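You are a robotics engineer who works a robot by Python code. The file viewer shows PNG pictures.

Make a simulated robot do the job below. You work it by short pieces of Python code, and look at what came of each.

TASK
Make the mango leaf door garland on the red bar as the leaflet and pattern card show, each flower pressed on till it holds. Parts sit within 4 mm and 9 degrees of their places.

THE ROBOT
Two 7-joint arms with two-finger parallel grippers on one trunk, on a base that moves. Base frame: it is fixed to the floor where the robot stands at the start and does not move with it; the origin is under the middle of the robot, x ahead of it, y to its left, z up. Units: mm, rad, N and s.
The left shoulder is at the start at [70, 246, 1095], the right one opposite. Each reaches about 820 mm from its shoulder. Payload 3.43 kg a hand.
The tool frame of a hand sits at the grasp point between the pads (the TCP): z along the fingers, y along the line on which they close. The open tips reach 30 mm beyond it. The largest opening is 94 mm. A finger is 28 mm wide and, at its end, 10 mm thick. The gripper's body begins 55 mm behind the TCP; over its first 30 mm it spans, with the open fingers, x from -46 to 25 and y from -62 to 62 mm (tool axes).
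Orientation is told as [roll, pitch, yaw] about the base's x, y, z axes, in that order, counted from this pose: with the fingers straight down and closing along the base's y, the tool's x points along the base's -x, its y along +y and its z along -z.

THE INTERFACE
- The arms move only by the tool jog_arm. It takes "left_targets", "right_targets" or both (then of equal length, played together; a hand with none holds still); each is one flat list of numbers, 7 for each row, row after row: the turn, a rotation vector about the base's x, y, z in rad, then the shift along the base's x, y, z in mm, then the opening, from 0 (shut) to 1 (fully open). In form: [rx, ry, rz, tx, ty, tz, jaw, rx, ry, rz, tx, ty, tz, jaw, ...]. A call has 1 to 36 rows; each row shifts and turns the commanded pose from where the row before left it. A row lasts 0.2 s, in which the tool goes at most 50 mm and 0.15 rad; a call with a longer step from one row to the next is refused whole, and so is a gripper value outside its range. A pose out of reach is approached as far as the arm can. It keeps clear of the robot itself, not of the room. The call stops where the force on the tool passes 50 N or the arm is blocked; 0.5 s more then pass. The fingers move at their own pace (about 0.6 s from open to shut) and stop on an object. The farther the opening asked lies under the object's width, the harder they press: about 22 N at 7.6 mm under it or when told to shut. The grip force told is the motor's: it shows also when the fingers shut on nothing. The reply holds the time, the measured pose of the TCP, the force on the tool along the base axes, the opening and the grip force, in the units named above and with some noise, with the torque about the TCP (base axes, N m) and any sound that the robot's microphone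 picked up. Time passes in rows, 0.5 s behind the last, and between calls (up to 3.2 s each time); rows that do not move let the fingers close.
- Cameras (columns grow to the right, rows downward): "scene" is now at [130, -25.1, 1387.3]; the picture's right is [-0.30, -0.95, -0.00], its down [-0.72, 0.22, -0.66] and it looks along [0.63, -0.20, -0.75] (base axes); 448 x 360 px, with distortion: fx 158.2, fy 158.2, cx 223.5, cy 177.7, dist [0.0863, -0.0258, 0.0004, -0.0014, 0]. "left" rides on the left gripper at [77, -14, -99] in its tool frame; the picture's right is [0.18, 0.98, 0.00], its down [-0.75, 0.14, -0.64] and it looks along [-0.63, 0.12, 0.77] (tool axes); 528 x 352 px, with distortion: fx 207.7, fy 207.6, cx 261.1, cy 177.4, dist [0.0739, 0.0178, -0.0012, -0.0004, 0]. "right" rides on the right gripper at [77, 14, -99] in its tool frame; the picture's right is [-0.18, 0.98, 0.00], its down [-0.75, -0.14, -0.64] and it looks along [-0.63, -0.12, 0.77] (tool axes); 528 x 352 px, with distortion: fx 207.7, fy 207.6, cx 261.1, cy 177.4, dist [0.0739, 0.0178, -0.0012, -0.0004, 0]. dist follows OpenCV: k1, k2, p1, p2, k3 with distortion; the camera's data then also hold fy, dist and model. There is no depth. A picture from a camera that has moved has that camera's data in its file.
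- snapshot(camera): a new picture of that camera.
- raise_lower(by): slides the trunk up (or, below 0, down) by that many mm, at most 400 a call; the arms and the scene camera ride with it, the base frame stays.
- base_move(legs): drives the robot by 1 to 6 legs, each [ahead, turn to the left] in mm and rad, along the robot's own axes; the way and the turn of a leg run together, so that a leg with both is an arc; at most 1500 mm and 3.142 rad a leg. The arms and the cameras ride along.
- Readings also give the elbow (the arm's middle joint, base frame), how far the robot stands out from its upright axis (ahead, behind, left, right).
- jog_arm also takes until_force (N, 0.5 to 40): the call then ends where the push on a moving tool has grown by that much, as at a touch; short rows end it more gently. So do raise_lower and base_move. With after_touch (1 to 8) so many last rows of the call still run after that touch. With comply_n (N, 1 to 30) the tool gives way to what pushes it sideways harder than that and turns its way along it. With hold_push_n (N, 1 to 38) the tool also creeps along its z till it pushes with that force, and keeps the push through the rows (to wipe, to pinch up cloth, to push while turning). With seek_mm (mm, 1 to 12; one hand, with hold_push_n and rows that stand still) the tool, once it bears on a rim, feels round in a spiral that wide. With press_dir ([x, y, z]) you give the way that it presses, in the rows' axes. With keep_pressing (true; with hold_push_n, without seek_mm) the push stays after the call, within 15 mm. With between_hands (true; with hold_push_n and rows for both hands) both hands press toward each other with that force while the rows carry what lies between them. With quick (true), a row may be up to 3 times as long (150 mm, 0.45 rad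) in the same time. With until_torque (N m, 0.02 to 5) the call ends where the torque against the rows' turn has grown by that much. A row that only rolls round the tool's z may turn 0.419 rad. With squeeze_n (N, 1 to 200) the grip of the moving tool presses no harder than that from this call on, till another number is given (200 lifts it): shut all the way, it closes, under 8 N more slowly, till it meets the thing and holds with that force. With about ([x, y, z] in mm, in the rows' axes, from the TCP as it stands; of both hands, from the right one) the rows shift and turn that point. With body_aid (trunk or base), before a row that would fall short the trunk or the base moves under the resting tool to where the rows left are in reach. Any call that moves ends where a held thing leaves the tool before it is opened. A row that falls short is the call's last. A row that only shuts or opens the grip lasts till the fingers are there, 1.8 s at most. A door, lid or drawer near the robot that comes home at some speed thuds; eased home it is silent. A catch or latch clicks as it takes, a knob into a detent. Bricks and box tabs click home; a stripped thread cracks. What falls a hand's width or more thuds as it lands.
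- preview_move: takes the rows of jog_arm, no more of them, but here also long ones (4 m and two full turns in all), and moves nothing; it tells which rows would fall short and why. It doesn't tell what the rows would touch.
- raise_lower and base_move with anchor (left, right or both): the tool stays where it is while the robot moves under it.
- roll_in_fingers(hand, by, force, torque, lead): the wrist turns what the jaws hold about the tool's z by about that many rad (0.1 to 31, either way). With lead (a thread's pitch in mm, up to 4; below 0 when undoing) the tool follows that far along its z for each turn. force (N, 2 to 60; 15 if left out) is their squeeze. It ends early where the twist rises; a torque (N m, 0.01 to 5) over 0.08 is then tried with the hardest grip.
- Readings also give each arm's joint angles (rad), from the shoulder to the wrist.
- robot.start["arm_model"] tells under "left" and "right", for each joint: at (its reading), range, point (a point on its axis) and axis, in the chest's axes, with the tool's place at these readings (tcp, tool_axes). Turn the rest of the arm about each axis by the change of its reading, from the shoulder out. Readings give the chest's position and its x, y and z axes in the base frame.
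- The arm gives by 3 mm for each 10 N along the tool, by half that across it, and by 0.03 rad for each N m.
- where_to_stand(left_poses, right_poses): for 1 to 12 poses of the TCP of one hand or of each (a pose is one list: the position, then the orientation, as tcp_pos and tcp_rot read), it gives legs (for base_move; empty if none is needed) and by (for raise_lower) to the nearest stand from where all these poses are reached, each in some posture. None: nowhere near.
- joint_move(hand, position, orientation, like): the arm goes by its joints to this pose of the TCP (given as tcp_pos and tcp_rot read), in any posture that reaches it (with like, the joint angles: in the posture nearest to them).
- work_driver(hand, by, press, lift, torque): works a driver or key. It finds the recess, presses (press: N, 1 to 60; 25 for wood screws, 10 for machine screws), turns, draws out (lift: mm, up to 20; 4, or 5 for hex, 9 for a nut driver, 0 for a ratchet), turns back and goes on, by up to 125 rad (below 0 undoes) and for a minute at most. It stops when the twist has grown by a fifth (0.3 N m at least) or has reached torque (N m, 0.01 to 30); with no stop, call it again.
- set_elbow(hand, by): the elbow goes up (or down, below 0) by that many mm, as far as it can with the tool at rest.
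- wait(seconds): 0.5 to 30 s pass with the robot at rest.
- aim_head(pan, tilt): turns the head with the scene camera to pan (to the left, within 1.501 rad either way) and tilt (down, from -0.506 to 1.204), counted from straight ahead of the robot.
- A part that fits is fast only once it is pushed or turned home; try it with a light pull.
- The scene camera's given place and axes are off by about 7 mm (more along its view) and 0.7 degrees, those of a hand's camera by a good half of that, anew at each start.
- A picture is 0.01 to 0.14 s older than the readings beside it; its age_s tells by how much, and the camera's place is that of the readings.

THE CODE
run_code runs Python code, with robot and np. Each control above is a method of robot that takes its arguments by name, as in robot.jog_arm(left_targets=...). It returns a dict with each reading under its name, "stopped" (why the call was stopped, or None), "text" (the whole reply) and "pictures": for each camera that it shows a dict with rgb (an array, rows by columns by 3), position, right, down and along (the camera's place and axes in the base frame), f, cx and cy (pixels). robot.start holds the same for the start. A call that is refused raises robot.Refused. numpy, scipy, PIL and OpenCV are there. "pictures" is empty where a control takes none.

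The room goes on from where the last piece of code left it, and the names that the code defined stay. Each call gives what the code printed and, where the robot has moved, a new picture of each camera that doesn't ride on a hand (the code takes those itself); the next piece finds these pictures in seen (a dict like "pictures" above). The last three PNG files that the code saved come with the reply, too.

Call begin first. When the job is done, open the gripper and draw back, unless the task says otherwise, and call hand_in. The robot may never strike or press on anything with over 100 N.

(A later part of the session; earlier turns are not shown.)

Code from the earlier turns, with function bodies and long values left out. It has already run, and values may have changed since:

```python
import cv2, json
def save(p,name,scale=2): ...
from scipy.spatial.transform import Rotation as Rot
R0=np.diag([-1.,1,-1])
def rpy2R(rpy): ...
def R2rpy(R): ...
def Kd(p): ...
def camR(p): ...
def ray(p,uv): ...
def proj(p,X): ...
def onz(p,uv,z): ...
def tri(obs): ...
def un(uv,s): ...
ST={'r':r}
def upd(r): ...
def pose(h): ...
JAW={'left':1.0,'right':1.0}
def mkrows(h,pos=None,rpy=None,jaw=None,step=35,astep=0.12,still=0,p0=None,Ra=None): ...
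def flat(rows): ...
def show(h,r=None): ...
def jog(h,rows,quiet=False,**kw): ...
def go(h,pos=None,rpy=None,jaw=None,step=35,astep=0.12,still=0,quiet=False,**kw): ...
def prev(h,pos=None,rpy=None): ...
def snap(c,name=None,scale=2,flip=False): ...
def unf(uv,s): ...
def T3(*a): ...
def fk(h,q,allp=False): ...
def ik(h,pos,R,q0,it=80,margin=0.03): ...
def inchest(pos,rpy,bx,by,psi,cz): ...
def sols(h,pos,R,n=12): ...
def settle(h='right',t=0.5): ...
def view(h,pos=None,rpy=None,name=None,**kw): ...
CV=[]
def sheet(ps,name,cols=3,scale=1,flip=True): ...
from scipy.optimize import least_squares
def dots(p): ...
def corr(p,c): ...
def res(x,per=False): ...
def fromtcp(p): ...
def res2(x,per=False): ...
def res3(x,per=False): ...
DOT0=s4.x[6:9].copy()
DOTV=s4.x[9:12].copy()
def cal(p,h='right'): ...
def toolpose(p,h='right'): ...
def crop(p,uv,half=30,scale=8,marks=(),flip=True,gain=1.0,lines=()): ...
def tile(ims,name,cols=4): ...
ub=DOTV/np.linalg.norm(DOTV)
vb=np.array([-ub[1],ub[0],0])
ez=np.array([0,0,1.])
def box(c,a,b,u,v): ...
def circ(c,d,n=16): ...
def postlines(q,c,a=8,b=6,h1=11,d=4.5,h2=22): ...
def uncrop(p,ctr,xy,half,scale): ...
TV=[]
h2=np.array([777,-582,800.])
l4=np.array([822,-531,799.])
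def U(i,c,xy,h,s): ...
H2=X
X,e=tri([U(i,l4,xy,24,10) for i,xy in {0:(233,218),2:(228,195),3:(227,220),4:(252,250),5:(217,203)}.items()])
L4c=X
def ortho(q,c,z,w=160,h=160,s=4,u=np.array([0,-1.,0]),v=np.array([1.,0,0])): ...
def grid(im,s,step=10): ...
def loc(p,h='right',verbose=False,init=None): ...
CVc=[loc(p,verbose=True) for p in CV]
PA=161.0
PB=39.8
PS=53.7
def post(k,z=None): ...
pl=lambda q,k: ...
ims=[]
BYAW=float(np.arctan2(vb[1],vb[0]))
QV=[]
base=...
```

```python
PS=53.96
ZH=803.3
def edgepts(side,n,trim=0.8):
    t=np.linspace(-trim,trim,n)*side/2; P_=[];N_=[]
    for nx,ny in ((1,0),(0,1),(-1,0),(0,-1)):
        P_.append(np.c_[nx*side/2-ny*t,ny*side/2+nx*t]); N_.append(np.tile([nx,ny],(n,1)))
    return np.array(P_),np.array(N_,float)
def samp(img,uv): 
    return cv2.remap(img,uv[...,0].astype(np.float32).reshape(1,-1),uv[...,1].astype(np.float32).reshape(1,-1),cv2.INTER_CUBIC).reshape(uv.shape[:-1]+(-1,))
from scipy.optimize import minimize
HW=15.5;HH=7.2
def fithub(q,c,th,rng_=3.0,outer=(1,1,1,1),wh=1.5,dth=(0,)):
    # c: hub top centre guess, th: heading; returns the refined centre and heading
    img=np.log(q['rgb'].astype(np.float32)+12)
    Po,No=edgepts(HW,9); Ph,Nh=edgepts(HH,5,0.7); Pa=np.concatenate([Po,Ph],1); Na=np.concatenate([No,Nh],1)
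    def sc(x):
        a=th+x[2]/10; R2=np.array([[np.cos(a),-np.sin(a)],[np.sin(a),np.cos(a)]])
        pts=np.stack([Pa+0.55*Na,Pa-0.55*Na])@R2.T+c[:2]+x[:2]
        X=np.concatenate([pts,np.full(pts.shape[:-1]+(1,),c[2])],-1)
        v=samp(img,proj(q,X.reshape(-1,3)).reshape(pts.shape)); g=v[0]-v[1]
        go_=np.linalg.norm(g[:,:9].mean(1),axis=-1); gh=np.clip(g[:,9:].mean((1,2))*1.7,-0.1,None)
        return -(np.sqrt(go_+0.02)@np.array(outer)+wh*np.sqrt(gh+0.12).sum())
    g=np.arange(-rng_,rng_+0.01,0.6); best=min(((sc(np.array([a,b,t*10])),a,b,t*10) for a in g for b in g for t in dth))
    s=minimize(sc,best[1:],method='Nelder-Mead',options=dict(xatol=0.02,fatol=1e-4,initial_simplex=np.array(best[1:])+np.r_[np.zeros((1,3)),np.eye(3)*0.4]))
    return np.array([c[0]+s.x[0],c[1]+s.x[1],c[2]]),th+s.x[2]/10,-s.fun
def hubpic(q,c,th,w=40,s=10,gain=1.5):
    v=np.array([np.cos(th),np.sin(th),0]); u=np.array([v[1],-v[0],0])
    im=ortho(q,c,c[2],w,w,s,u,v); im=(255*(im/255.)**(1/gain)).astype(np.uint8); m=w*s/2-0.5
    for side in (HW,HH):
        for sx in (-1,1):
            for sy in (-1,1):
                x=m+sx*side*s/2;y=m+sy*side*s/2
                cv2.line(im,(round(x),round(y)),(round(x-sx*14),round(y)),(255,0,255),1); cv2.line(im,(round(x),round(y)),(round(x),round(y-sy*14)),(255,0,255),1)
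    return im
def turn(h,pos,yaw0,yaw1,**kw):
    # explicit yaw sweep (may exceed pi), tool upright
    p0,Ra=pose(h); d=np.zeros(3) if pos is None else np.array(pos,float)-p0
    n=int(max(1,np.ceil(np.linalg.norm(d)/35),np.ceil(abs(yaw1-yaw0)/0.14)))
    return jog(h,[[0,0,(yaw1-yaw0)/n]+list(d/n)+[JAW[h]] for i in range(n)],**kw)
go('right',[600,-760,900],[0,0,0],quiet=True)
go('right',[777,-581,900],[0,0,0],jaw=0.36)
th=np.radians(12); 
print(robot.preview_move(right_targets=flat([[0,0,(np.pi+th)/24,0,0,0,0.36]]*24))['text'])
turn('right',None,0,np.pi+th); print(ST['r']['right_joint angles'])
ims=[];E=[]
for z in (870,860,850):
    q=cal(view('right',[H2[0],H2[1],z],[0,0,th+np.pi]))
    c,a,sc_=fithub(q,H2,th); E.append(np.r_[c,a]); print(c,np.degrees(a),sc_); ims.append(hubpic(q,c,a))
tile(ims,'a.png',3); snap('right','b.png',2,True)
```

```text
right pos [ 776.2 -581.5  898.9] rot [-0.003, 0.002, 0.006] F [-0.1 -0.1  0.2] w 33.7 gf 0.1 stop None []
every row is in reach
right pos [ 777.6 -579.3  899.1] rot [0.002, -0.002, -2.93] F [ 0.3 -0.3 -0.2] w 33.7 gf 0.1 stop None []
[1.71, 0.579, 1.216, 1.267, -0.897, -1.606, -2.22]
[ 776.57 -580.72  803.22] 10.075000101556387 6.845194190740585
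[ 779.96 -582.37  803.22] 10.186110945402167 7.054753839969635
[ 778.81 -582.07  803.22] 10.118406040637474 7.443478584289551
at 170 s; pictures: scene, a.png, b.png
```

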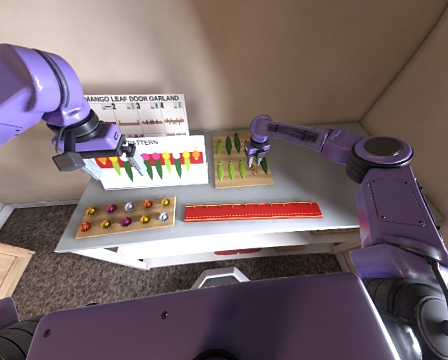

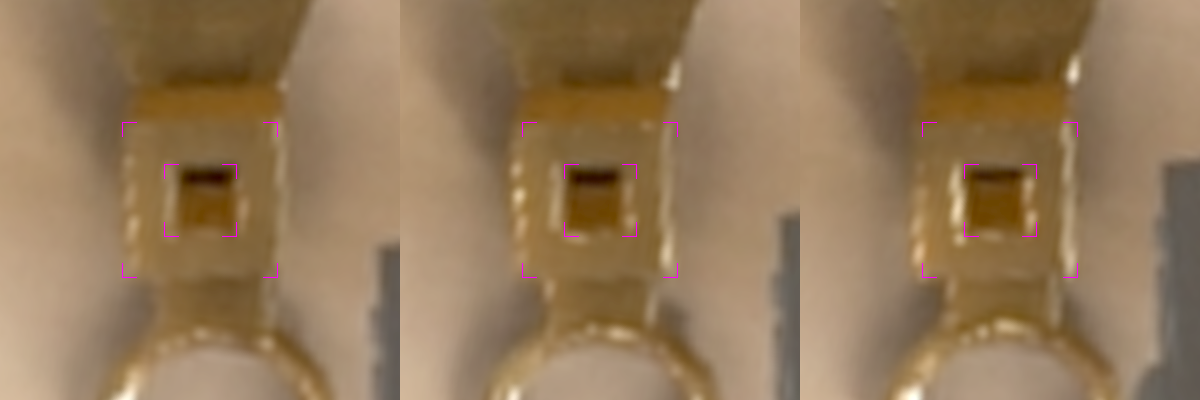

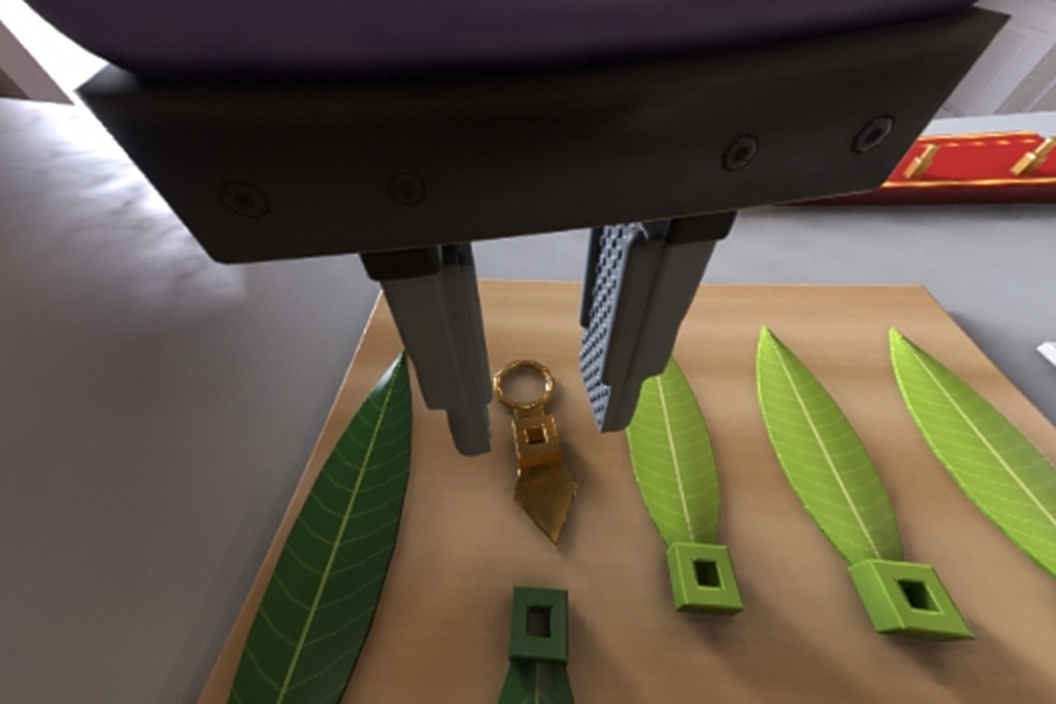

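```python
def hubtool(p,c,h='right'):
    t,R=toolpose(p,h); return R.T@(np.array(c)-t)
def nudge(h,d,rv=(0,0,0),n=1,still=1,quiet=True,**kw):
    return jog(h,[list(np.array(rv,float)/n)+list(np.array(d,float)/n)+[JAW[h]] for i in range(n)]+[[0]*6+[JAW[h]]]*still,quiet=quiet,**kw)
th=np.radians(11); ax=np.array([np.cos(th),np.sin(th),0])
Hc=np.array([777.8,-581.5,ZH]); G=Hc-3*ax
go('right',[G[0],G[1],833],[0,0,th+np.pi],step=10,still=1)
p=snap('right'); c,a,_=fithub(cal(p),Hc,th); print(c,hubtool(p,c),np.degrees(a))
r=nudge('right',[0,0,-14],n=28,still=0,quiet=False,until_force=2.5); print(r['text'])
Z=[]
for i in range(2):
    r=settle(); p=snap('right'); print(pose('right')[0],toolpose(p)[0],r['right_force'])
c,a,_=fithub(cal(p),Hc,th); print(c,hubtool(p,c),np.degrees(a)); im1=hubpic(cal(p),c,a)
nudge('right',[0,0,3.5],quiet=False); p=snap('right','b.png',2,True); print(toolpose(p)[0])
c,a,_=fithub(cal(p),Hc,th); print(c,hubtool(p,c),np.degrees(a)); tile([im1,hubpic(cal(p),c,a)],'a.png',2)
```

```text
right pos [ 772.5 -582.2  833.2] rot [0.002, 0.0, -2.948] F [-0.4 -1.4 -0.2] w 33.7 gf 0.2 stop None []
[ 776.63 -580.35  803.3 ] [ 2.4  -0.81 31.77] 10.214117526483433
right pos [ 775.6 -583.5  819.9] rot [0.002, 0.0, -2.948] F [ 1.1 -0.8  0.2] w 33.6 gf 0.1 stop stopped in row 28 (right hand): the force on the tool changed by as much as was asked; the commanded pose now lies on the row's line, as far along as the tool got []
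time: 176.9
left_tcp_pos: [568.1, -153.0, 1109.3]
left_tcp_rot: [-0.004, 0.004, 0.01]
left_force: [-0.3, 0.2, -0.6]
left_moment: [-0.01, -0.02, 0.01]
left_grip_width: 93.9
left_grip_force: 0.0
left_joint angles: [1.906, 1.066, 1.721, 2.075, -0.298, -2.384, 1.981]
left_elbow: [391.9, 108.2, 1190.6]
right_tcp_pos: [775.6, -583.5, 819.9]
right_tcp_rot: [0.002, 0.0, -2.948]
right_force: [1.1, -0.8, 0.2]
right_moment: [0.06, 0.0, 0.01]
right_grip_width: 33.6
right_grip_force: 0.1
right_joint angles: [1.574, 0.55, 1.187, 1.213, -1.016, -1.442, -2.276]
right_elbow: [503.4, -748.2, 1121.7]
right joints allow a turn about the tool's z of: [6.283, -0.698]
trunk travel left (down, up): [-712.0, 128.0]
robot x, y, heading: [169.5, -380.0, 0.005]
stands out: [707.0, 272.0, 554.0, 451.0]
chest position: [171.2, -376.7, 1132.2]
chest axes: [[1.0, 0.0081, -0.0001], [-0.0081, 1.0, 0.0], [0.0001, 0.0, 1.0]]
head pan, tilt: [-0.101, 0.948]
stopped in row 28 (right hand): the force on the tool changed by as much as was asked; the commanded pose now lies on the row's line, as far along as the tool got
[ 775.6 -583.5  819.9] [ 776.15 -581.15  820.24] [-1.1, -0.2, -0.6]
[ 775.6 -583.5  819.9] [ 776.15 -581.08  820.24] [-0.5, -0.9, 1.1]
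[ 779.41 -580.97  803.3 ] [ 3.19  0.51 16.95] 12.068472533920453
right pos [ 775.6 -581.8  824.9] rot [0.002, 0.0, -2.948] F [0.6 0.9 0.7] w 33.7 gf 0.2 stop None []
[ 776.58 -582.96  824.17]
[ 779.54 -582.93  803.3 ] [ 2.91  0.49 20.87] 11.999197802367169
at 179 s; pictures: scene, b.png, a.png
```

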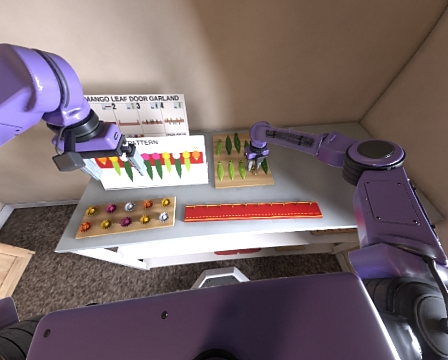

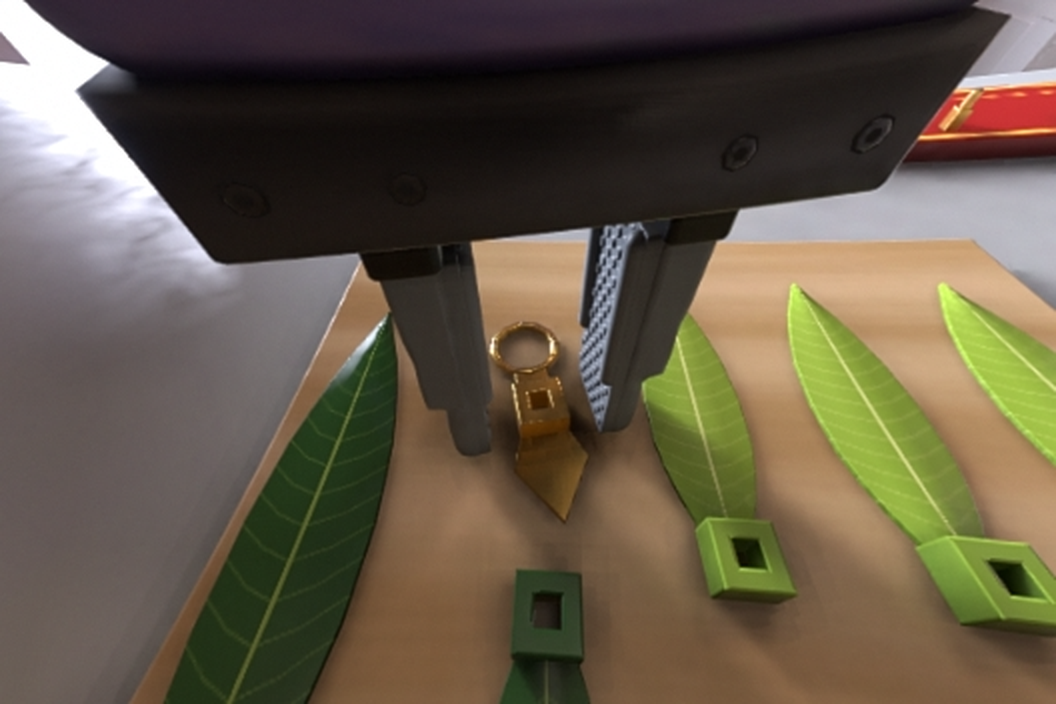

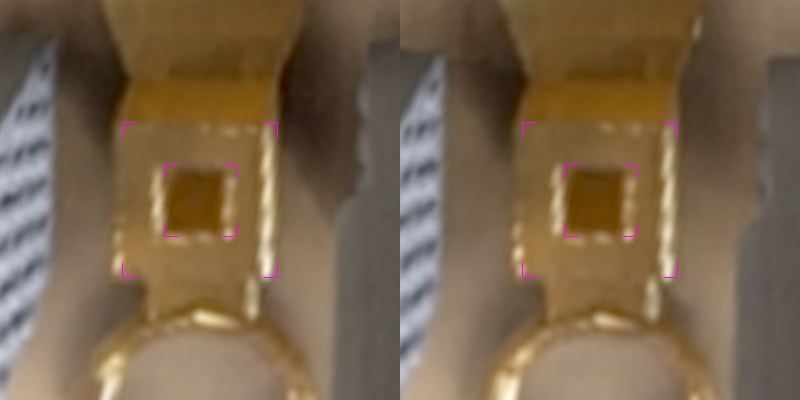

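```python
def vert(q,uvtop,uvbot,ztop):
    T=onz(q,uvtop,ztop); zs=np.arange(770,810,0.1); e=[np.linalg.norm(proj(q,[T[0],T[1],z])-uvbot) for z in zs]; return zs[np.argmin(e)],min(e)
print(vert(TV[2],U(2,h2,(207,275),40,6)[1],U(2,h2,(215,390),40,6)[1],ZH))
print(vert(TV[2],U(2,l4,(118,262),24,10)[1],U(2,l4,(138,392),24,10)[1],ZH))
print(vert(TV[2],U(2,l4,(340,222),24,10)[1],U(2,l4,(358,345),24,10)[1],ZH))
q=cal(p)
D3=np.array([833,-580,ZH]); c,a,_=fithub(q,D3,0.05,rng_=5,dth=(-0.1,0,0.1)); print(c,a)
v=np.array([np.cos(a),np.sin(a),0]); u=np.array([v[1],-v[0],0])
L4n,a4,_=fithub(q,L4c,0,rng_=4); print(L4n,a4)
L3n,a3,_=fithub(q,L4c+[1,55,0],0,rng_=4); print(L3n,a3)
ex=np.array([1.,0,0]);ey=np.array([0,1.,0])
tile([crop(q,proj(q,L3n-ez*5),45,8,lines=[proj(q,box(L3n-ez*h_,HW,HW,np.array([np.cos(a3),np.sin(a3),0]),np.array([-np.sin(a3),np.cos(a3),0]))) for h_ in (0,10)]),
      crop(q,proj(q,L4n-ez*5),45,8,lines=[proj(q,box(L4n-ez*h_,HW,HW,np.array([np.cos(a4),np.sin(a4),0]),np.array([-np.sin(a4),np.cos(a4),0]))) for h_ in (0,10)])],'a.png',2)
# tray near-left and near-right corners in the localised views
tile([crop(CVc[i],proj(CVc[i],[674,-665,790]),20,10,marks=[proj(CVc[i],[674,-665,790])]) for i in (0,2,3,4,9,10)],'b.png',3)
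```

```text
(np.float64(792.9000000000052), np.float64(0.6150801075291855))
(np.float64(793.7000000000054), np.float64(0.050914604134415606))
(np.float64(794.1000000000055), np.float64(0.05453728735851972))
[ 834.58 -580.79  803.3 ] -0.04018996506762526
[ 821.6  -532.44  803.35] -0.01353676579497574
[ 822.74 -478.7   803.35] -0.00030263815603038353
at 179 s; pictures: a.png, b.png
```

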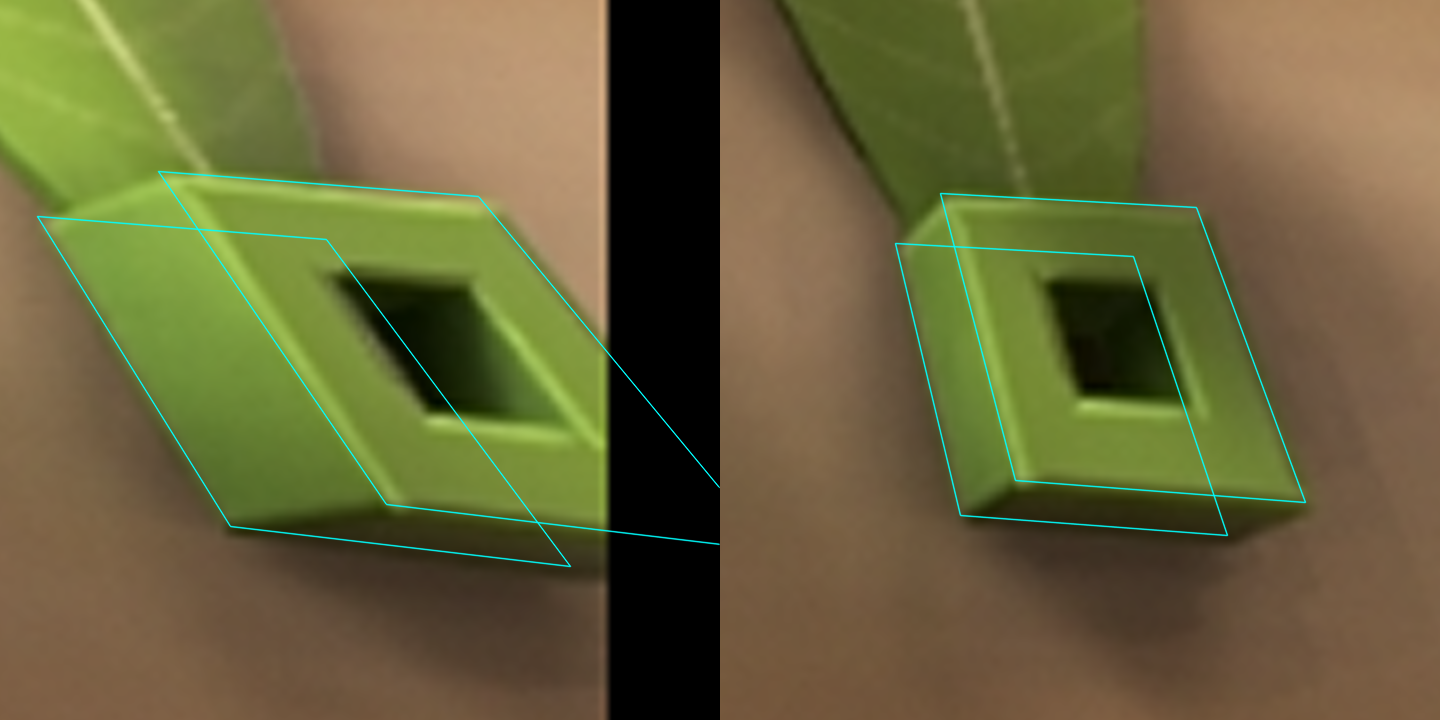

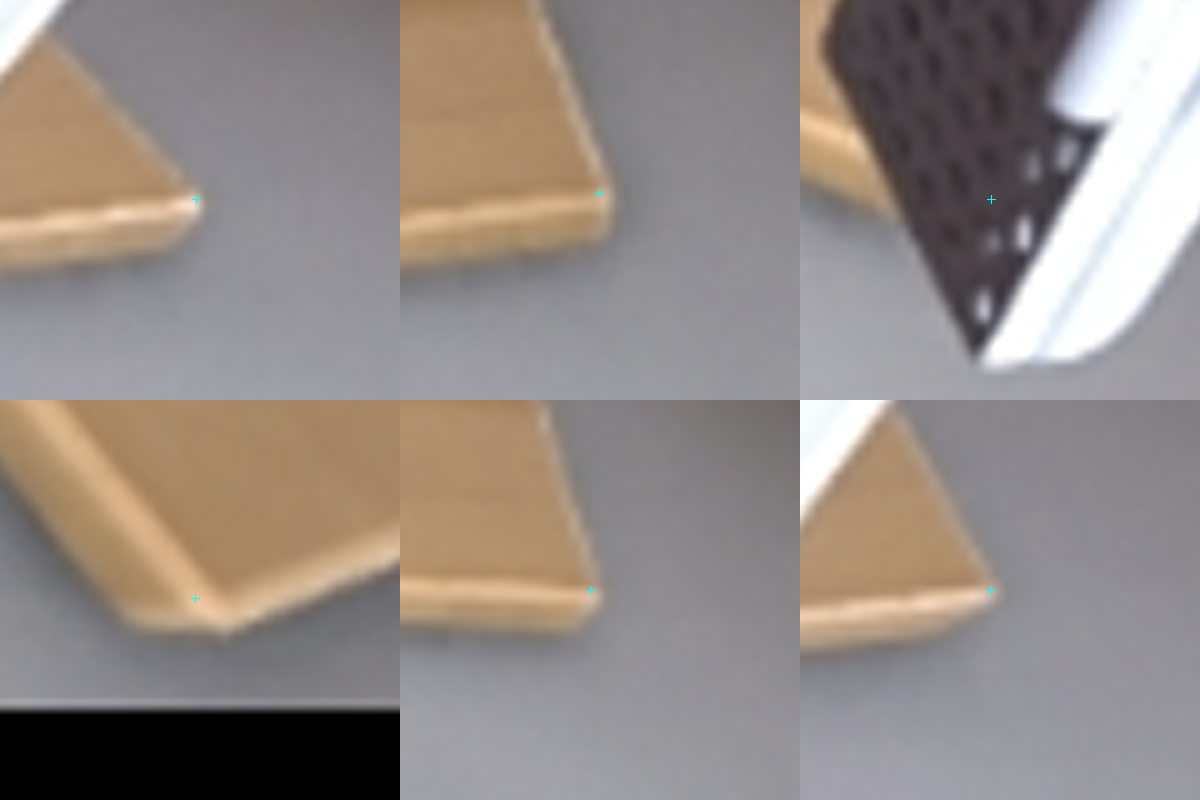

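```python
def grip(h,j,n=4,quiet=False,**kw): return jog(h,[[0]*6+[j]]*n,quiet=quiet,**kw)
def toolcam(p,h='right'):
    # camera expressed in a tool-attached frame with z up (x forward as for yaw 0): origin TCP
    t,R=toolpose(p,h); q=cal(p,h); W=R0@R.T; o=dict(q); o['position']=W@(q['position']-t); o['right'],o['down'],o['along']=(W@camR(q)).T; return o
grip('right',0.24,2,quiet=True); grip('right',0.0,3)
p=snap('right'); print(toolpose(p)[0])
ims=[]
c,a,_=fithub(toolcam(p),np.array([-3,0,-20.8]),0); print(c,np.degrees(a)); ims.append(hubpic(toolcam(p),c,a))
nudge('right',[0,0,10],n=3,quiet=False); nudge('right',[0,0,60],n=3,quiet=False)
p=snap('right','b.png',2,True); c,a,_=fithub(toolcam(p),np.array([-3,0,-20.8]),0); print(c,np.degrees(a)); ims.append(hubpic(toolcam(p),c,a))
tile(ims,'a.png',2)
```

```text
right pos [ 774.8 -582.2  823.8] rot [-0.003, 0.001, -2.949] F [-0.3 -0.2 -0.4] w 15.4 gf 21.7 stop None []
[ 775.28 -582.83  824.89]
[ -3.57   0.51 -20.8 ] 1.725612630813135
right pos [ 775.7 -583.   834. ] rot [-0.003, 0.001, -2.951] F [-0.4  0.  -0.2] w 15.4 gf 22.5 stop None []
right pos [ 774.  -582.8  891. ] rot [-0.003, 0.001, -2.951] F [ 0.6 -0.2  0.3] w 15.4 gf 21.7 stop None []
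[ -1.95   0.59 -20.8 ] -0.7615465343530663
at 182 s; pictures: scene, b.png, a.png
```

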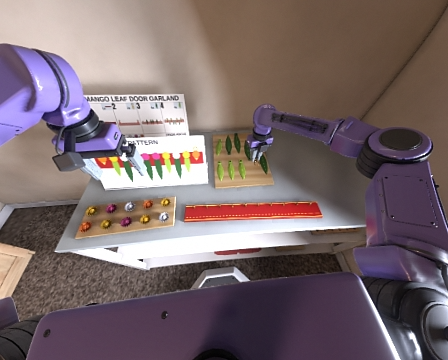

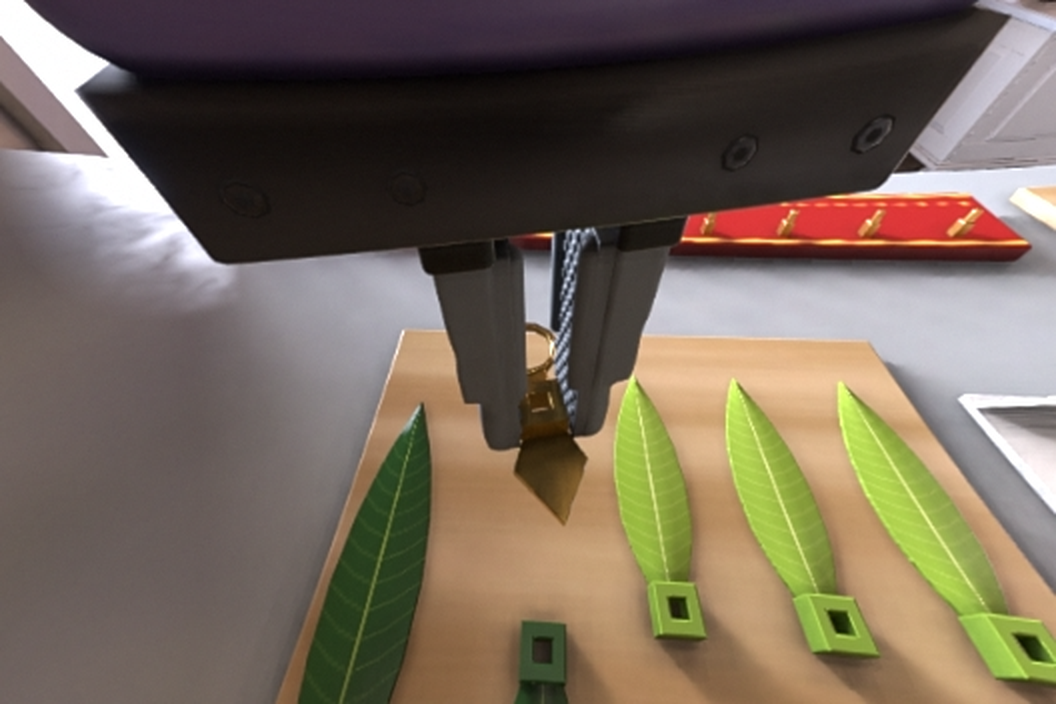

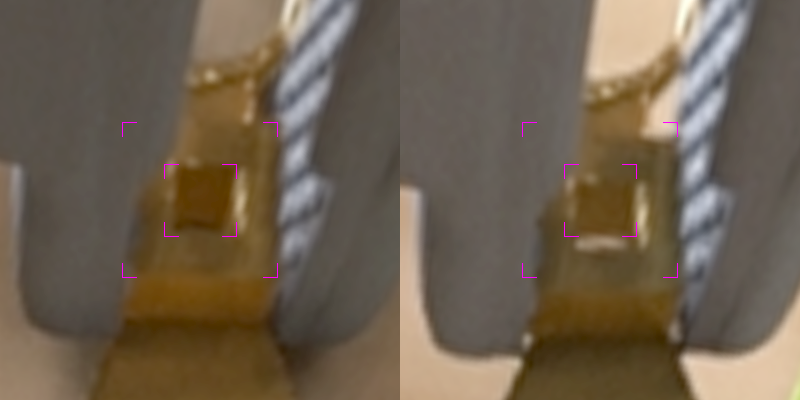

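```python
def incam(p,X,h='right'):
    q=toolcam(p,h); return camR(q).T@(np.array(X,float)-q['position']), camR(q).T
def held(p,Xt,h='right',**kw):
    q=loc(p,h,**kw)
    if q is None: return None,None,None
    Xc,Ac=incam(p,Xt,h); A=camR(q)@Ac
    return q['position']+camR(q)@Xc, Rot.from_matrix(A).as_euler('xyz'), q
def err(k,Xt,h='right',verbose=True,yaw=None,**kw):
    p=snap(h); X,e,q=held(p,Xt,h,**kw); d=X-post(k); a=e-[0,0,BYAW if yaw is None else yaw]; a[2]=(a[2]+np.pi)%(2*np.pi)-np.pi
    if verbose: print('  off u,v,z',np.array([d@ub,d@vb,d[2]]),'ang(mrad)',(a*1000).round(0),'n',q['n'],'fit',q['fit'][[0,1,2,5]].round(1),'F',ST['r'][h+'_force'])
    return d,a,q
def servo(k,Xt,z,h='right',tol=0.35,it=8,yaw=None,gain=0.8,verbose=True):
    for i in range(it):
        d,a,q=err(k,Xt,h,verbose=verbose,yaw=yaw)
        if np.hypot(d[0],d[1])<tol and abs(d[2]-z)<1.2 and np.abs(a).max()<0.012: break
        if i==it-1: break
        dd=np.array([-d[0],-d[1],z-d[2]]); g=1.0 if np.linalg.norm(dd)>2.5 else gain
        rv=-a if np.abs(a).max()>0.008 else np.zeros(3)
        dd=dd*g-np.cross(rv,[0,0,-30])
        nudge(h,dd,rv,n=max(1,int(np.linalg.norm(dd)/8)+1),still=1)
    return d,a,q
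XT=np.array([-3.1,0.1,-30.8])
turn('right',[680,-680,900],np.pi+th,BYAW)
k=9
go('right',post(k,870)+vb*3,[0,0,BYAW],still=2); print(ST['r']['right_joint angles'])
d,a,q=servo(k,XT,30)
p=snap('right','b.png',2,True); q=loc(p)
c,a,_=fithub(toolcam(p),np.array([-3,0,-20.8]),0,rng_=0.6); print(c,np.degrees(a))
tile([hubpic(toolcam(p),XT+[0,0,10],0,s=15),crop(q,proj(q,post(k)+ez*20),30,10,lines=pl(q,k))],'a.png',2)
```

```text
right pos [ 680.1 -681.1  902.7] rot [-0.005, 0.001, -0.062] F [-0.4 -0.4 -0.3] w 15.4 gf 22.3 stop None []
right pos [ 559.2 -776.6  869.4] rot [0.001, 0.003, -0.061] F [ 0.1 -0.5 -1.2] w 15.4 gf 21.9 stop None []
[2.925, 1.145, -0.206, 2.117, -1.079, -1.169, 0.887]
  off u,v,z [-3.66 -0.86 45.65] ang(mrad) [ 1.  2. -3.] n 12 fit [-0.7 -0.1  0.2 -1. ] F [0.1, -0.5, -1.2]
  off u,v,z [ 1.2  -0.37 32.42] ang(mrad) [ 0.  2. -3.] n 11 fit [-0.1  0.2 -0.2  0.3] F [-0.1, 0.7, -0.9]
  off u,v,z [ 0.44  0.12 30.14] ang(mrad) [ 2.  1. -3.] n 11 fit [-1.   0.1  0.9  1.6] F [-0.5, -0.1, 0.0]
  off u,v,z [-0.64  0.2  29.6 ] ang(mrad) [ 1.  3. -3.] n 11 fit [ 0.9  1.4 -0.  -0.7] F [-0.6, -0.3, 0.1]
  off u,v,z [ 0.52  0.33 30.12] ang(mrad) [ 2. -0. -3.] n 11 fit [-0.7  1.2  0.  -0.4] F [0.0, 0.2, 0.0]
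  off u,v,z [-0.36 -0.71 30.  ] ang(mrad) [ 1. -1. -3.] n 11 fit [-1.3 -0.3 -0.1 -1.3] F [-1.0, 0.0, 0.1]
  off u,v,z [-0.25 -0.51 29.65] ang(mrad) [ 1. -1. -3.] n 11 fit [-1.4 -0.3 -0.  -1.2] F [-0.5, -0.4, -1.0]
  off u,v,z [-0.03  0.84 29.99] ang(mrad) [ 1.  1. -3.] n 11 fit [-1.2 -0.7  0.6 -0.5] F [-0.4, -0.6, 0.1]
[ -1.62  -0.83 -20.8 ] 6.274285706379314
at 195 s; pictures: scene, b.png, a.png
```

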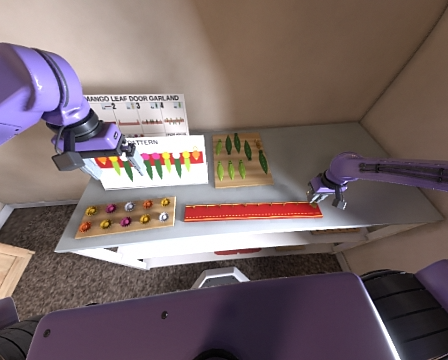

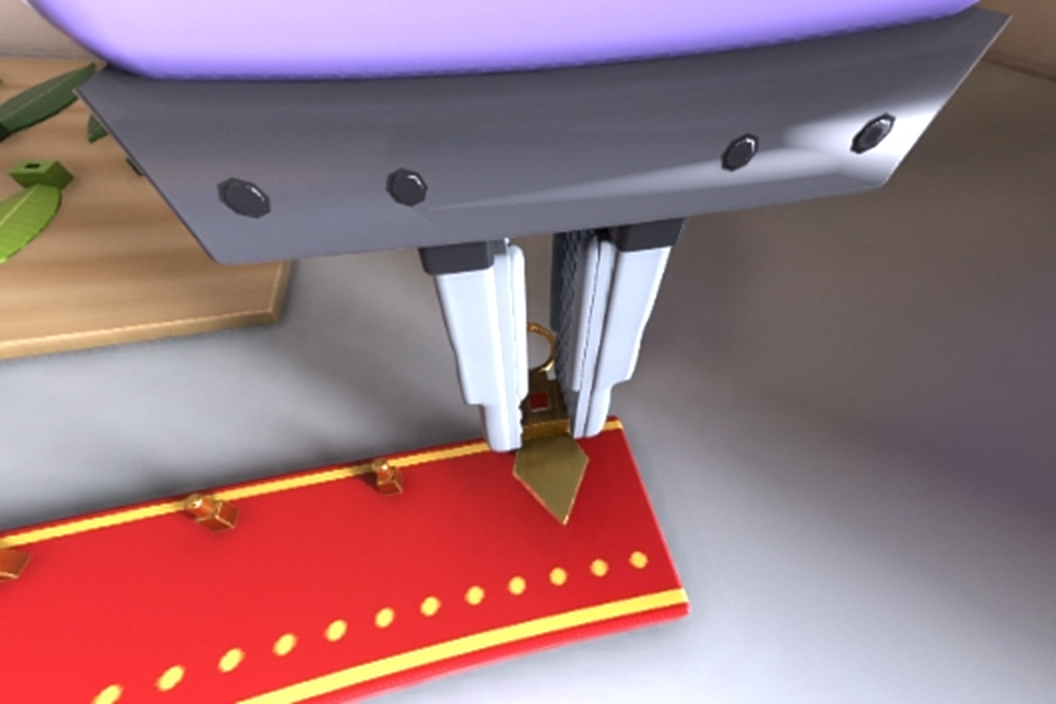

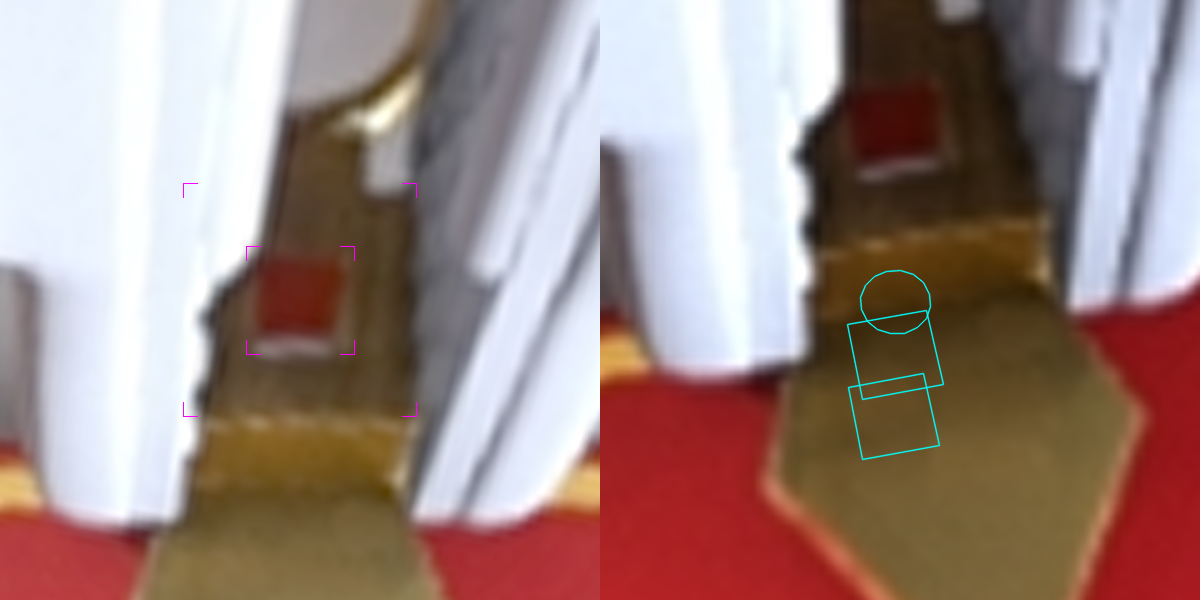

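```python
XT=np.array([-3.4,0.1,-30.8])
d,a,q=err(k,XT)
nudge('right',[-0.5*d[0],-0.5*d[1],23-d[2]],n=2); d,a,q=err(k,XT)
r=nudge('right',[-0.5*d[0],-0.5*d[1],14-d[2]],n=12,still=0,until_force=3,quiet=False); settle(); d,a,q=err(k,XT)
p=snap('right'); tile([hubpic(toolcam(p),XT+[0,0,10],0,s=15),crop(q,proj(q,post(k)+ez*20),30,10,lines=pl(q,k))],'a.png',2)
```

```text
off u,v,z [-0.04  0.54 29.99] ang(mrad) [ 1.  1. -3.] n 11 fit [-1.2 -0.7  0.6 -0.5] F [-0.4, -0.6, 0.1]
  off u,v,z [ 0.36  0.56 22.93] ang(mrad) [ 1.  2. -3.] n 11 fit [-0.4  0.4 -0.5 -0.6] F [-0.1, 0.3, -0.1]
right pos [ 562.1 -780.6  845. ] rot [0.0, 0.003, -0.062] F [-0.1 -0.2  0.5] w 15.4 gf 22.5 stop stopped in row 4 (right hand): the force on the tool changed by as much as was asked; the commanded pose now lies on the row's line, as far along as the tool got []
  off u,v,z [ 0.29  0.61 22.11] ang(mrad) [ 0.  3. -3.] n 11 fit [-1.6  1.2 -0.1 -0.7] F [-2.9, 1.1, 0.6]
at 198 s; pictures: scene, a.png
```

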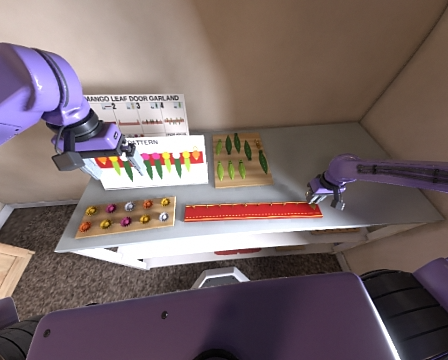

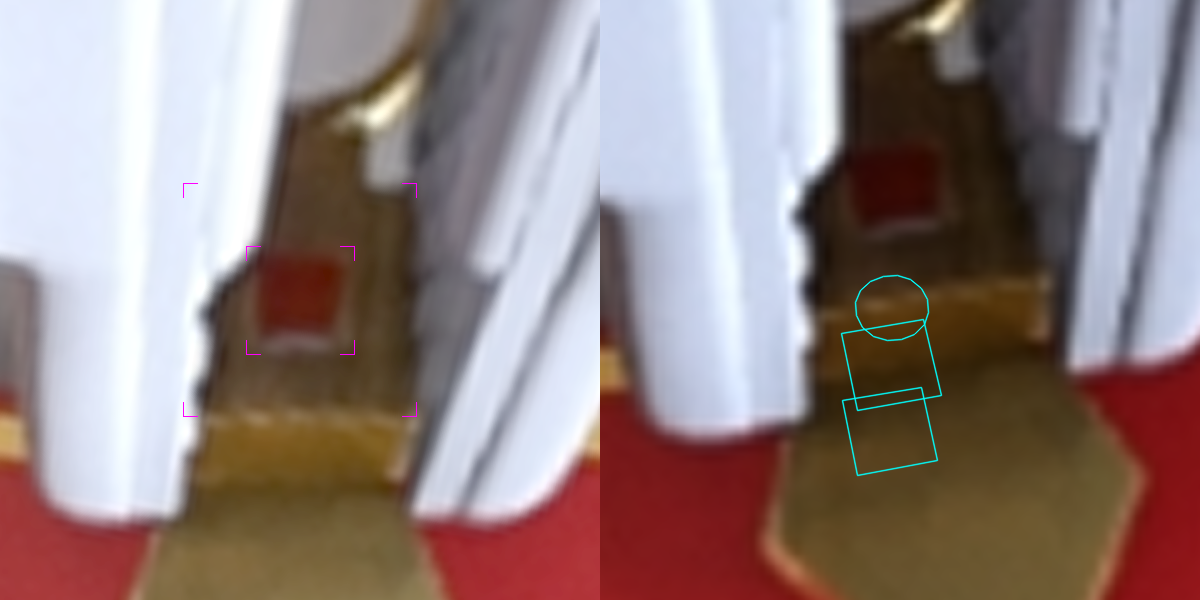

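```python
nudge('right',[0,0,4],quiet=False); err(k,XT)
hubs={'l2':([822.5,-421,0],0.0),'l3':([821.5,-477,0],0.0),'l4':([820.5,-531,0],0.0),'d3':([833.5,-580,0],-0.04)}
ims=[]
for nm,(c,a) in hubs.items():
    obs=[]
    for i,q in enumerate(CVc):
        c_=np.array([c[0],c[1],802.]); uv=proj(q,c_)
        if not(10<uv[0]<518 and 10<uv[1]<345): continue
        cc,aa,sc_=fithub(q,c_,a,rng_=2.4)
        im=hubpic(q,cc,aa,30,6); cv2.putText(im,'%s %d'%(nm,i),(2,12),0,0.45,(255,255,255)); ims.append(im)
        print(nm,i,cc,round(sc_,1))
tile(ims,'a.png',8)
```

```text
right pos [ 562.7 -780.3  848.8] rot [0.002, 0.001, -0.062] F [-1.4 -0.7  0.1] w 15.4 gf 21.9 stop None []
  off u,v,z [ 0.19  0.91 24.82] ang(mrad) [ 1.  2. -4.] n 11 fit [-0.1  0.1  0.8 -0.4] F [-1.4, -0.7, 0.1]
l2 0 [ 823.68 -421.23  802.  ] 2.7
l2 1 [ 824.05 -423.9   802.  ] 2.8
l2 2 [ 820.7  -421.97  802.  ] 2.7
l2 3 [ 818.95 -423.07  802.  ] 2.8
l2 4 [ 825.33 -416.56  802.  ] 4.8
l2 5 [ 822.55 -421.76  802.  ] 5.4
l2 6 [ 821.98 -419.41  802.  ] 4.3
l2 8 [ 820.22 -420.75  802.  ] 6.0
l2 9 [ 820.2 -418.5  802. ] 3.1
l2 10 [ 821.52 -421.12  802.  ] 2.8
l3 0 [ 816.53 -477.53  802.  ] 2.8
l3 1 [ 821.13 -476.51  802.  ] 2.8
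l3 2 [ 817.66 -476.47  802.  ] 2.8
l3 3 [ 818.66 -479.81  802.  ] 2.9
l3 4 [ 822.64 -479.63  802.  ] 4.8
l3 5 [ 824.46 -477.43  802.  ] 4.0
l3 6 [ 824.11 -477.86  802.  ] 2.9
l3 8 [ 819.2  -475.91  802.  ] 5.3
l3 9 [ 821.86 -477.15  802.  ] 2.8
l3 10 [ 822.32 -477.67  802.  ] 2.9
l4 0 [ 818.08 -528.97  802.  ] 2.7
l4 1 [ 822.88 -530.59  802.  ] 2.8
l4 2 [ 818.18 -532.26  802.  ] 2.7
l4 3 [ 821.35 -530.62  802.  ] 2.8
l4 4 [ 821.39 -530.42  802.  ] 5.8
l4 5 [ 820.68 -532.97  802.  ] 3.2
l4 6 [ 821.42 -529.97  802.  ] 3.0
l4 7 [ 819.4  -528.78  802.  ] 7.9
l4 8 [ 818.33 -531.5   802.  ] 3.1
l4 9 [ 820.95 -532.02  802.  ] 3.1
l4 10 [ 820.36 -532.08  802.  ] 2.9
d3 0 [ 830.88 -580.86  802.  ] 2.8
d3 1 [ 831.82 -577.97  802.  ] 2.8
d3 2 [ 832.3  -580.81  802.  ] 2.8
d3 3 [ 830.95 -578.64  802.  ] 2.7
d3 5 [ 834.65 -580.64  802.  ] 5.8
d3 6 [ 830.11 -579.31  802.  ] 3.7
d3 7 [ 832.66 -578.18  802.  ] 6.7
d3 8 [ 830.51 -582.09  802.  ] 2.8
d3 9 [ 831.13 -580.12  802.  ] 5.8
d3 10 [ 832.23 -579.92  802.  ] 2.9
at 198 s; pictures: scene, a.png
```

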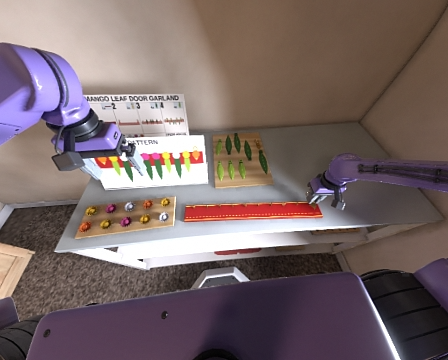

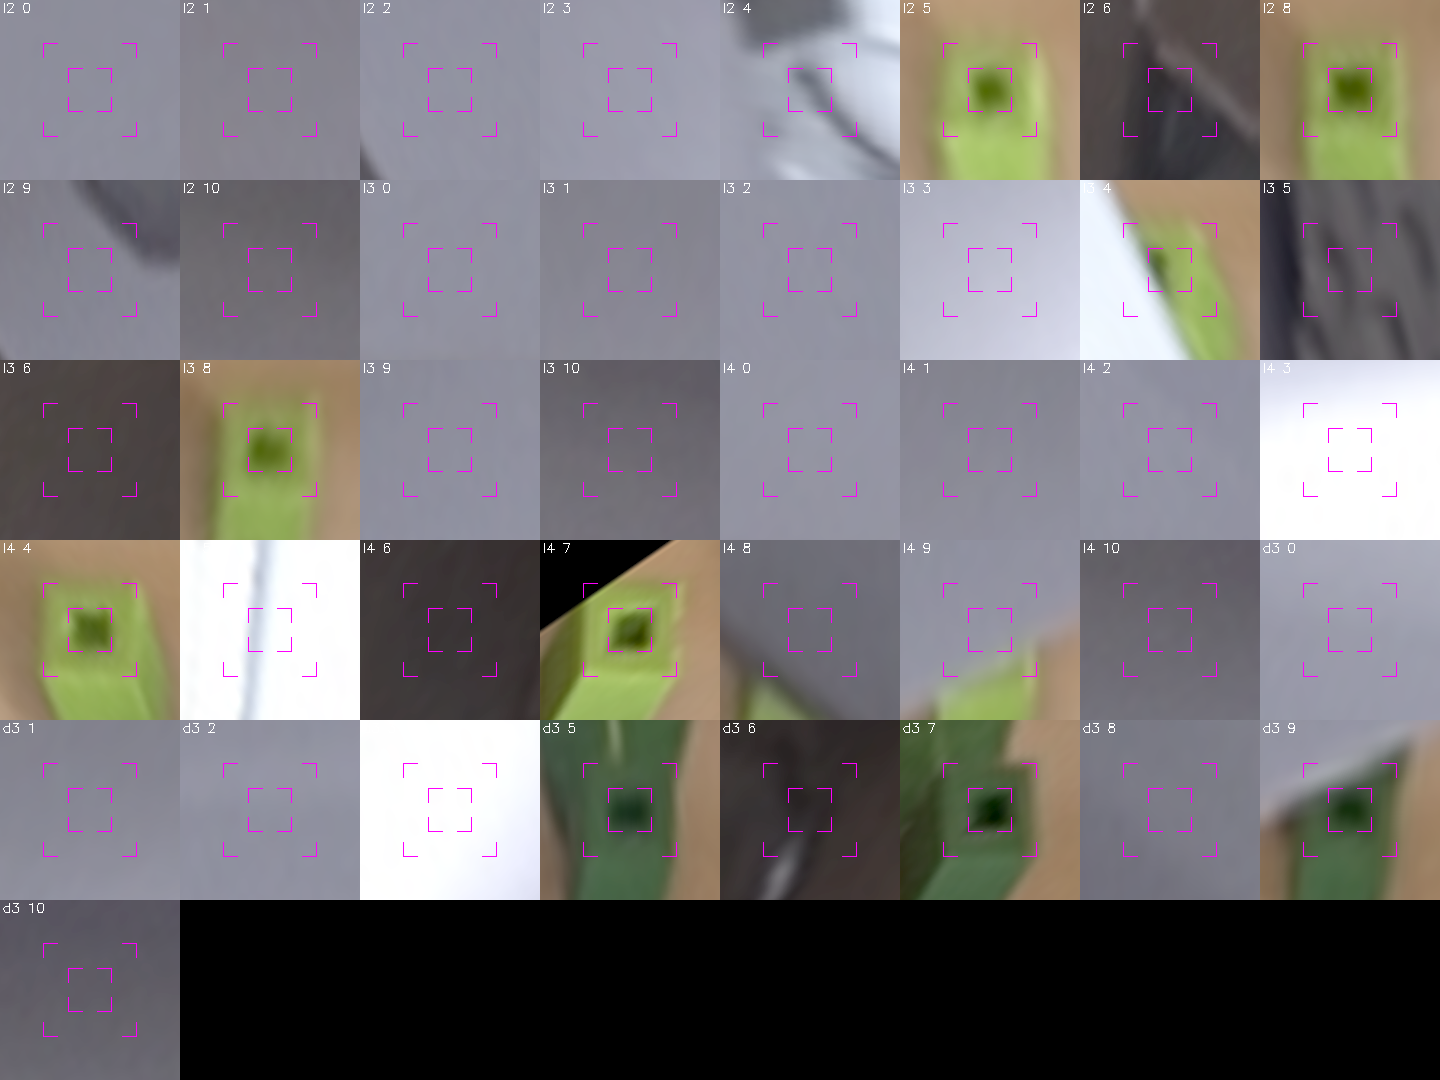

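```python
nudge('right',[0,0,6]); nudge('right',-ub*27,n=2); d,a,q=err(k,XT)
nudge('right',-ub*(27+d@ub)+[0,0,8-d[2]],n=3); d,a,q=err(k,XT)
for i in range(12):
    r=nudge('right',[0,0,-0.8],still=3); d,a,q=err(k,XT)
    if r['right_force'][2]>2.5: break
p=snap('right'); tile([hubpic(toolcam(p),XT+[0,0,10],0,s=15)],'a.png',1)
nudge('right',[0,0,30],n=3); d,a,q=err(k,XT)
```

```text
off u,v,z [-26.73   0.64  30.18] ang(mrad) [ 3.  1. -3.] n 13 fit [-1.  -1.1  0.3  0. ] F [0.4, 0.0, -0.2]
  off u,v,z [-26.83   0.41   9.37] ang(mrad) [ 3.  1. -3.] n 13 fit [-1.  -1.4 -0.4  0.4] F [-0.1, -0.4, 0.1]
  off u,v,z [-27.45   0.09   8.81] ang(mrad) [ 4.  1. -3.] n 13 fit [-0.9 -0.7 -0.   0.2] F [0.9, 0.2, -0.7]
  off u,v,z [-27.35   0.26   7.29] ang(mrad) [ 4.  1. -3.] n 13 fit [ 0.1 -0.5  0.   0.9] F [-0.2, -1.1, -0.6]
  off u,v,z [-27.35  -0.62   7.11] ang(mrad) [ 4. -0. -3.] n 13 fit [-1.  -0.6  0.3  0.4] F [0.8, 0.3, 0.3]
  off u,v,z [-28.23  -0.33   6.19] ang(mrad) [ 4.  1. -3.] n 13 fit [-0.1 -0.3  0.7 -1.1] F [-0.3, 0.4, 0.2]
  off u,v,z [-27.82  -0.16   5.36] ang(mrad) [ 4.  2. -3.] n 13 fit [-1.2 -0.3  0.2  0.5] F [0.0, 0.0, -1.6]
  off u,v,z [-27.67  -0.79   4.79] ang(mrad) [ 4.  3. -3.] n 13 fit [-0.7 -0.5 -0.6  1. ] F [0.0, 0.8, 0.1]
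  off u,v,z [-27.32  -0.34   4.16] ang(mrad) [ 3.  2. -3.] n 13 fit [ 0.2 -1.4 -0.5  0.6] F [0.4, 0.3, -1.8]
  off u,v,z [-27.1    0.01   3.96] ang(mrad) [ 2.  2. -3.] n 12 fit [ 0.1 -1.2 -0.5  0.3] F [-0.7, 0.8, 0.6]
  off u,v,z [-27.08  -0.43   3.53] ang(mrad) [ 2.  1. -2.] n 13 fit [-1.1 -1.9 -0.9 -0.4] F [1.7, -0.6, 2.2]
  off u,v,z [-27.22  -0.49   3.51] ang(mrad) [-2.  2. -2.] n 12 fit [-0.9  0.1  0.1 -1.4] F [-0.2, -2.8, 3.6]
  off u,v,z [-28.44   0.56  31.25] ang(mrad) [ 4.  0. -3.] n 13 fit [-0.1 -0.2 -0.2  0.9] F [-1.0, 0.1, -0.7]
at 211 s; pictures: scene, a.png
```

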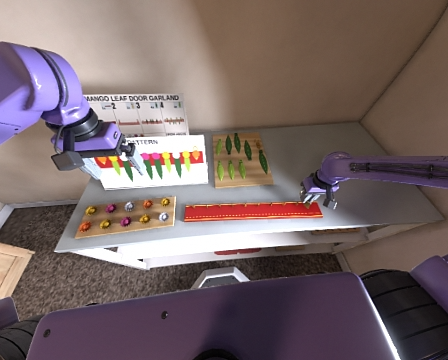

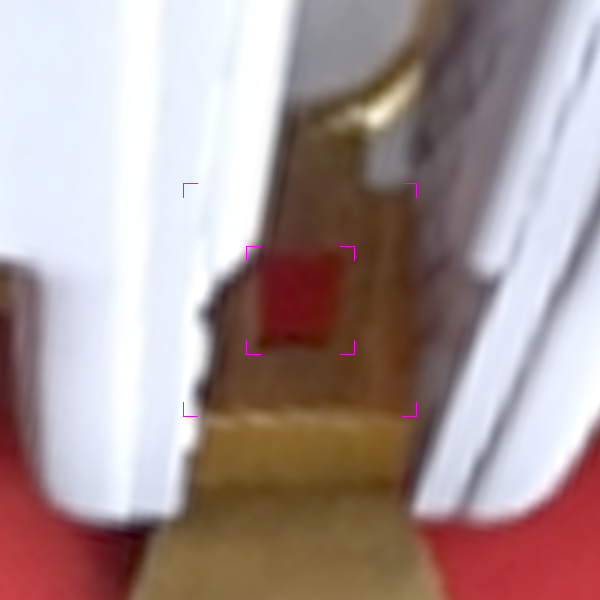

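```python
p=snap('right'); tc=toolcam(p); print(tc['position'])
top=onz(tc,proj(tc,np.array([-3.3,0.1,-20.8])),-24.3); print(top)
XT=top-[0,0,10]; HW=15.9;HH=7.4; ZH=801.0
nudge('right',ub*28,n=2)
d,a,q=servo(k,XT,24,tol=0.5,gain=0.6)
r=nudge('right',[-0.5*d[0],-0.5*d[1],13-d[2]],n=14,still=0,until_force=4,quiet=False); settle(); d,a,q=err(k,XT)
p=snap('right'); tile([hubpic(toolcam(p),XT+[0,0,10],0,s=15),crop(q,proj(q,post(k)+ez*20),30,10,lines=pl(q,k))],'a.png',2)
```

```text
[-73.23  15.13  90.6 ]
[ -1.1   -0.37 -24.3 ]
  off u,v,z [ 1.09  2.47 27.14] ang(mrad) [ 0.  1. -3.] n 11 fit [-0.9 -0.1  0.7  1.2] F [0.0, -0.2, 0.0]
  off u,v,z [ 0.33  0.61 24.04] ang(mrad) [ 1.  2. -3.] n 11 fit [ 1.  -0.2  0.4  0.4] F [-0.7, 0.0, -0.8]
  off u,v,z [ 0.29  0.48 23.97] ang(mrad) [ 1.  2. -3.] n 11 fit [ 1.  -0.3  0.3  0.3] F [1.1, 0.8, -0.9]
  off u,v,z [-0.6  -0.23 24.8 ] ang(mrad) [ 2.  1. -3.] n 12 fit [-0.3  0.5  0.5 -2.2] F [0.6, 0.0, -1.6]
  off u,v,z [ 0.94 -0.93 23.96] ang(mrad) [ 1.  2. -3.] n 12 fit [-0.9 -0.4  0.   0.5] F [0.2, -0.4, -0.5]
  off u,v,z [-0.12  0.03 24.87] ang(mrad) [ 1.  1. -3.] n 12 fit [-1.   0.5  0.5  0. ] F [-0.4, -0.1, -0.8]
right pos [ 560.1 -779.1  838.7] rot [0.002, 0.003, -0.064] F [ 0.8 -0.3  0.1] w 15.4 gf 22.1 stop None []
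  off u,v,z [-0.65  0.79 11.91] ang(mrad) [ 1.  2. -4.] n 11 fit [ 0.1  0.1  0.3 -0.9] F [-0.7, 0.0, -0.2]
at 219 s; pictures: scene, a.png
```

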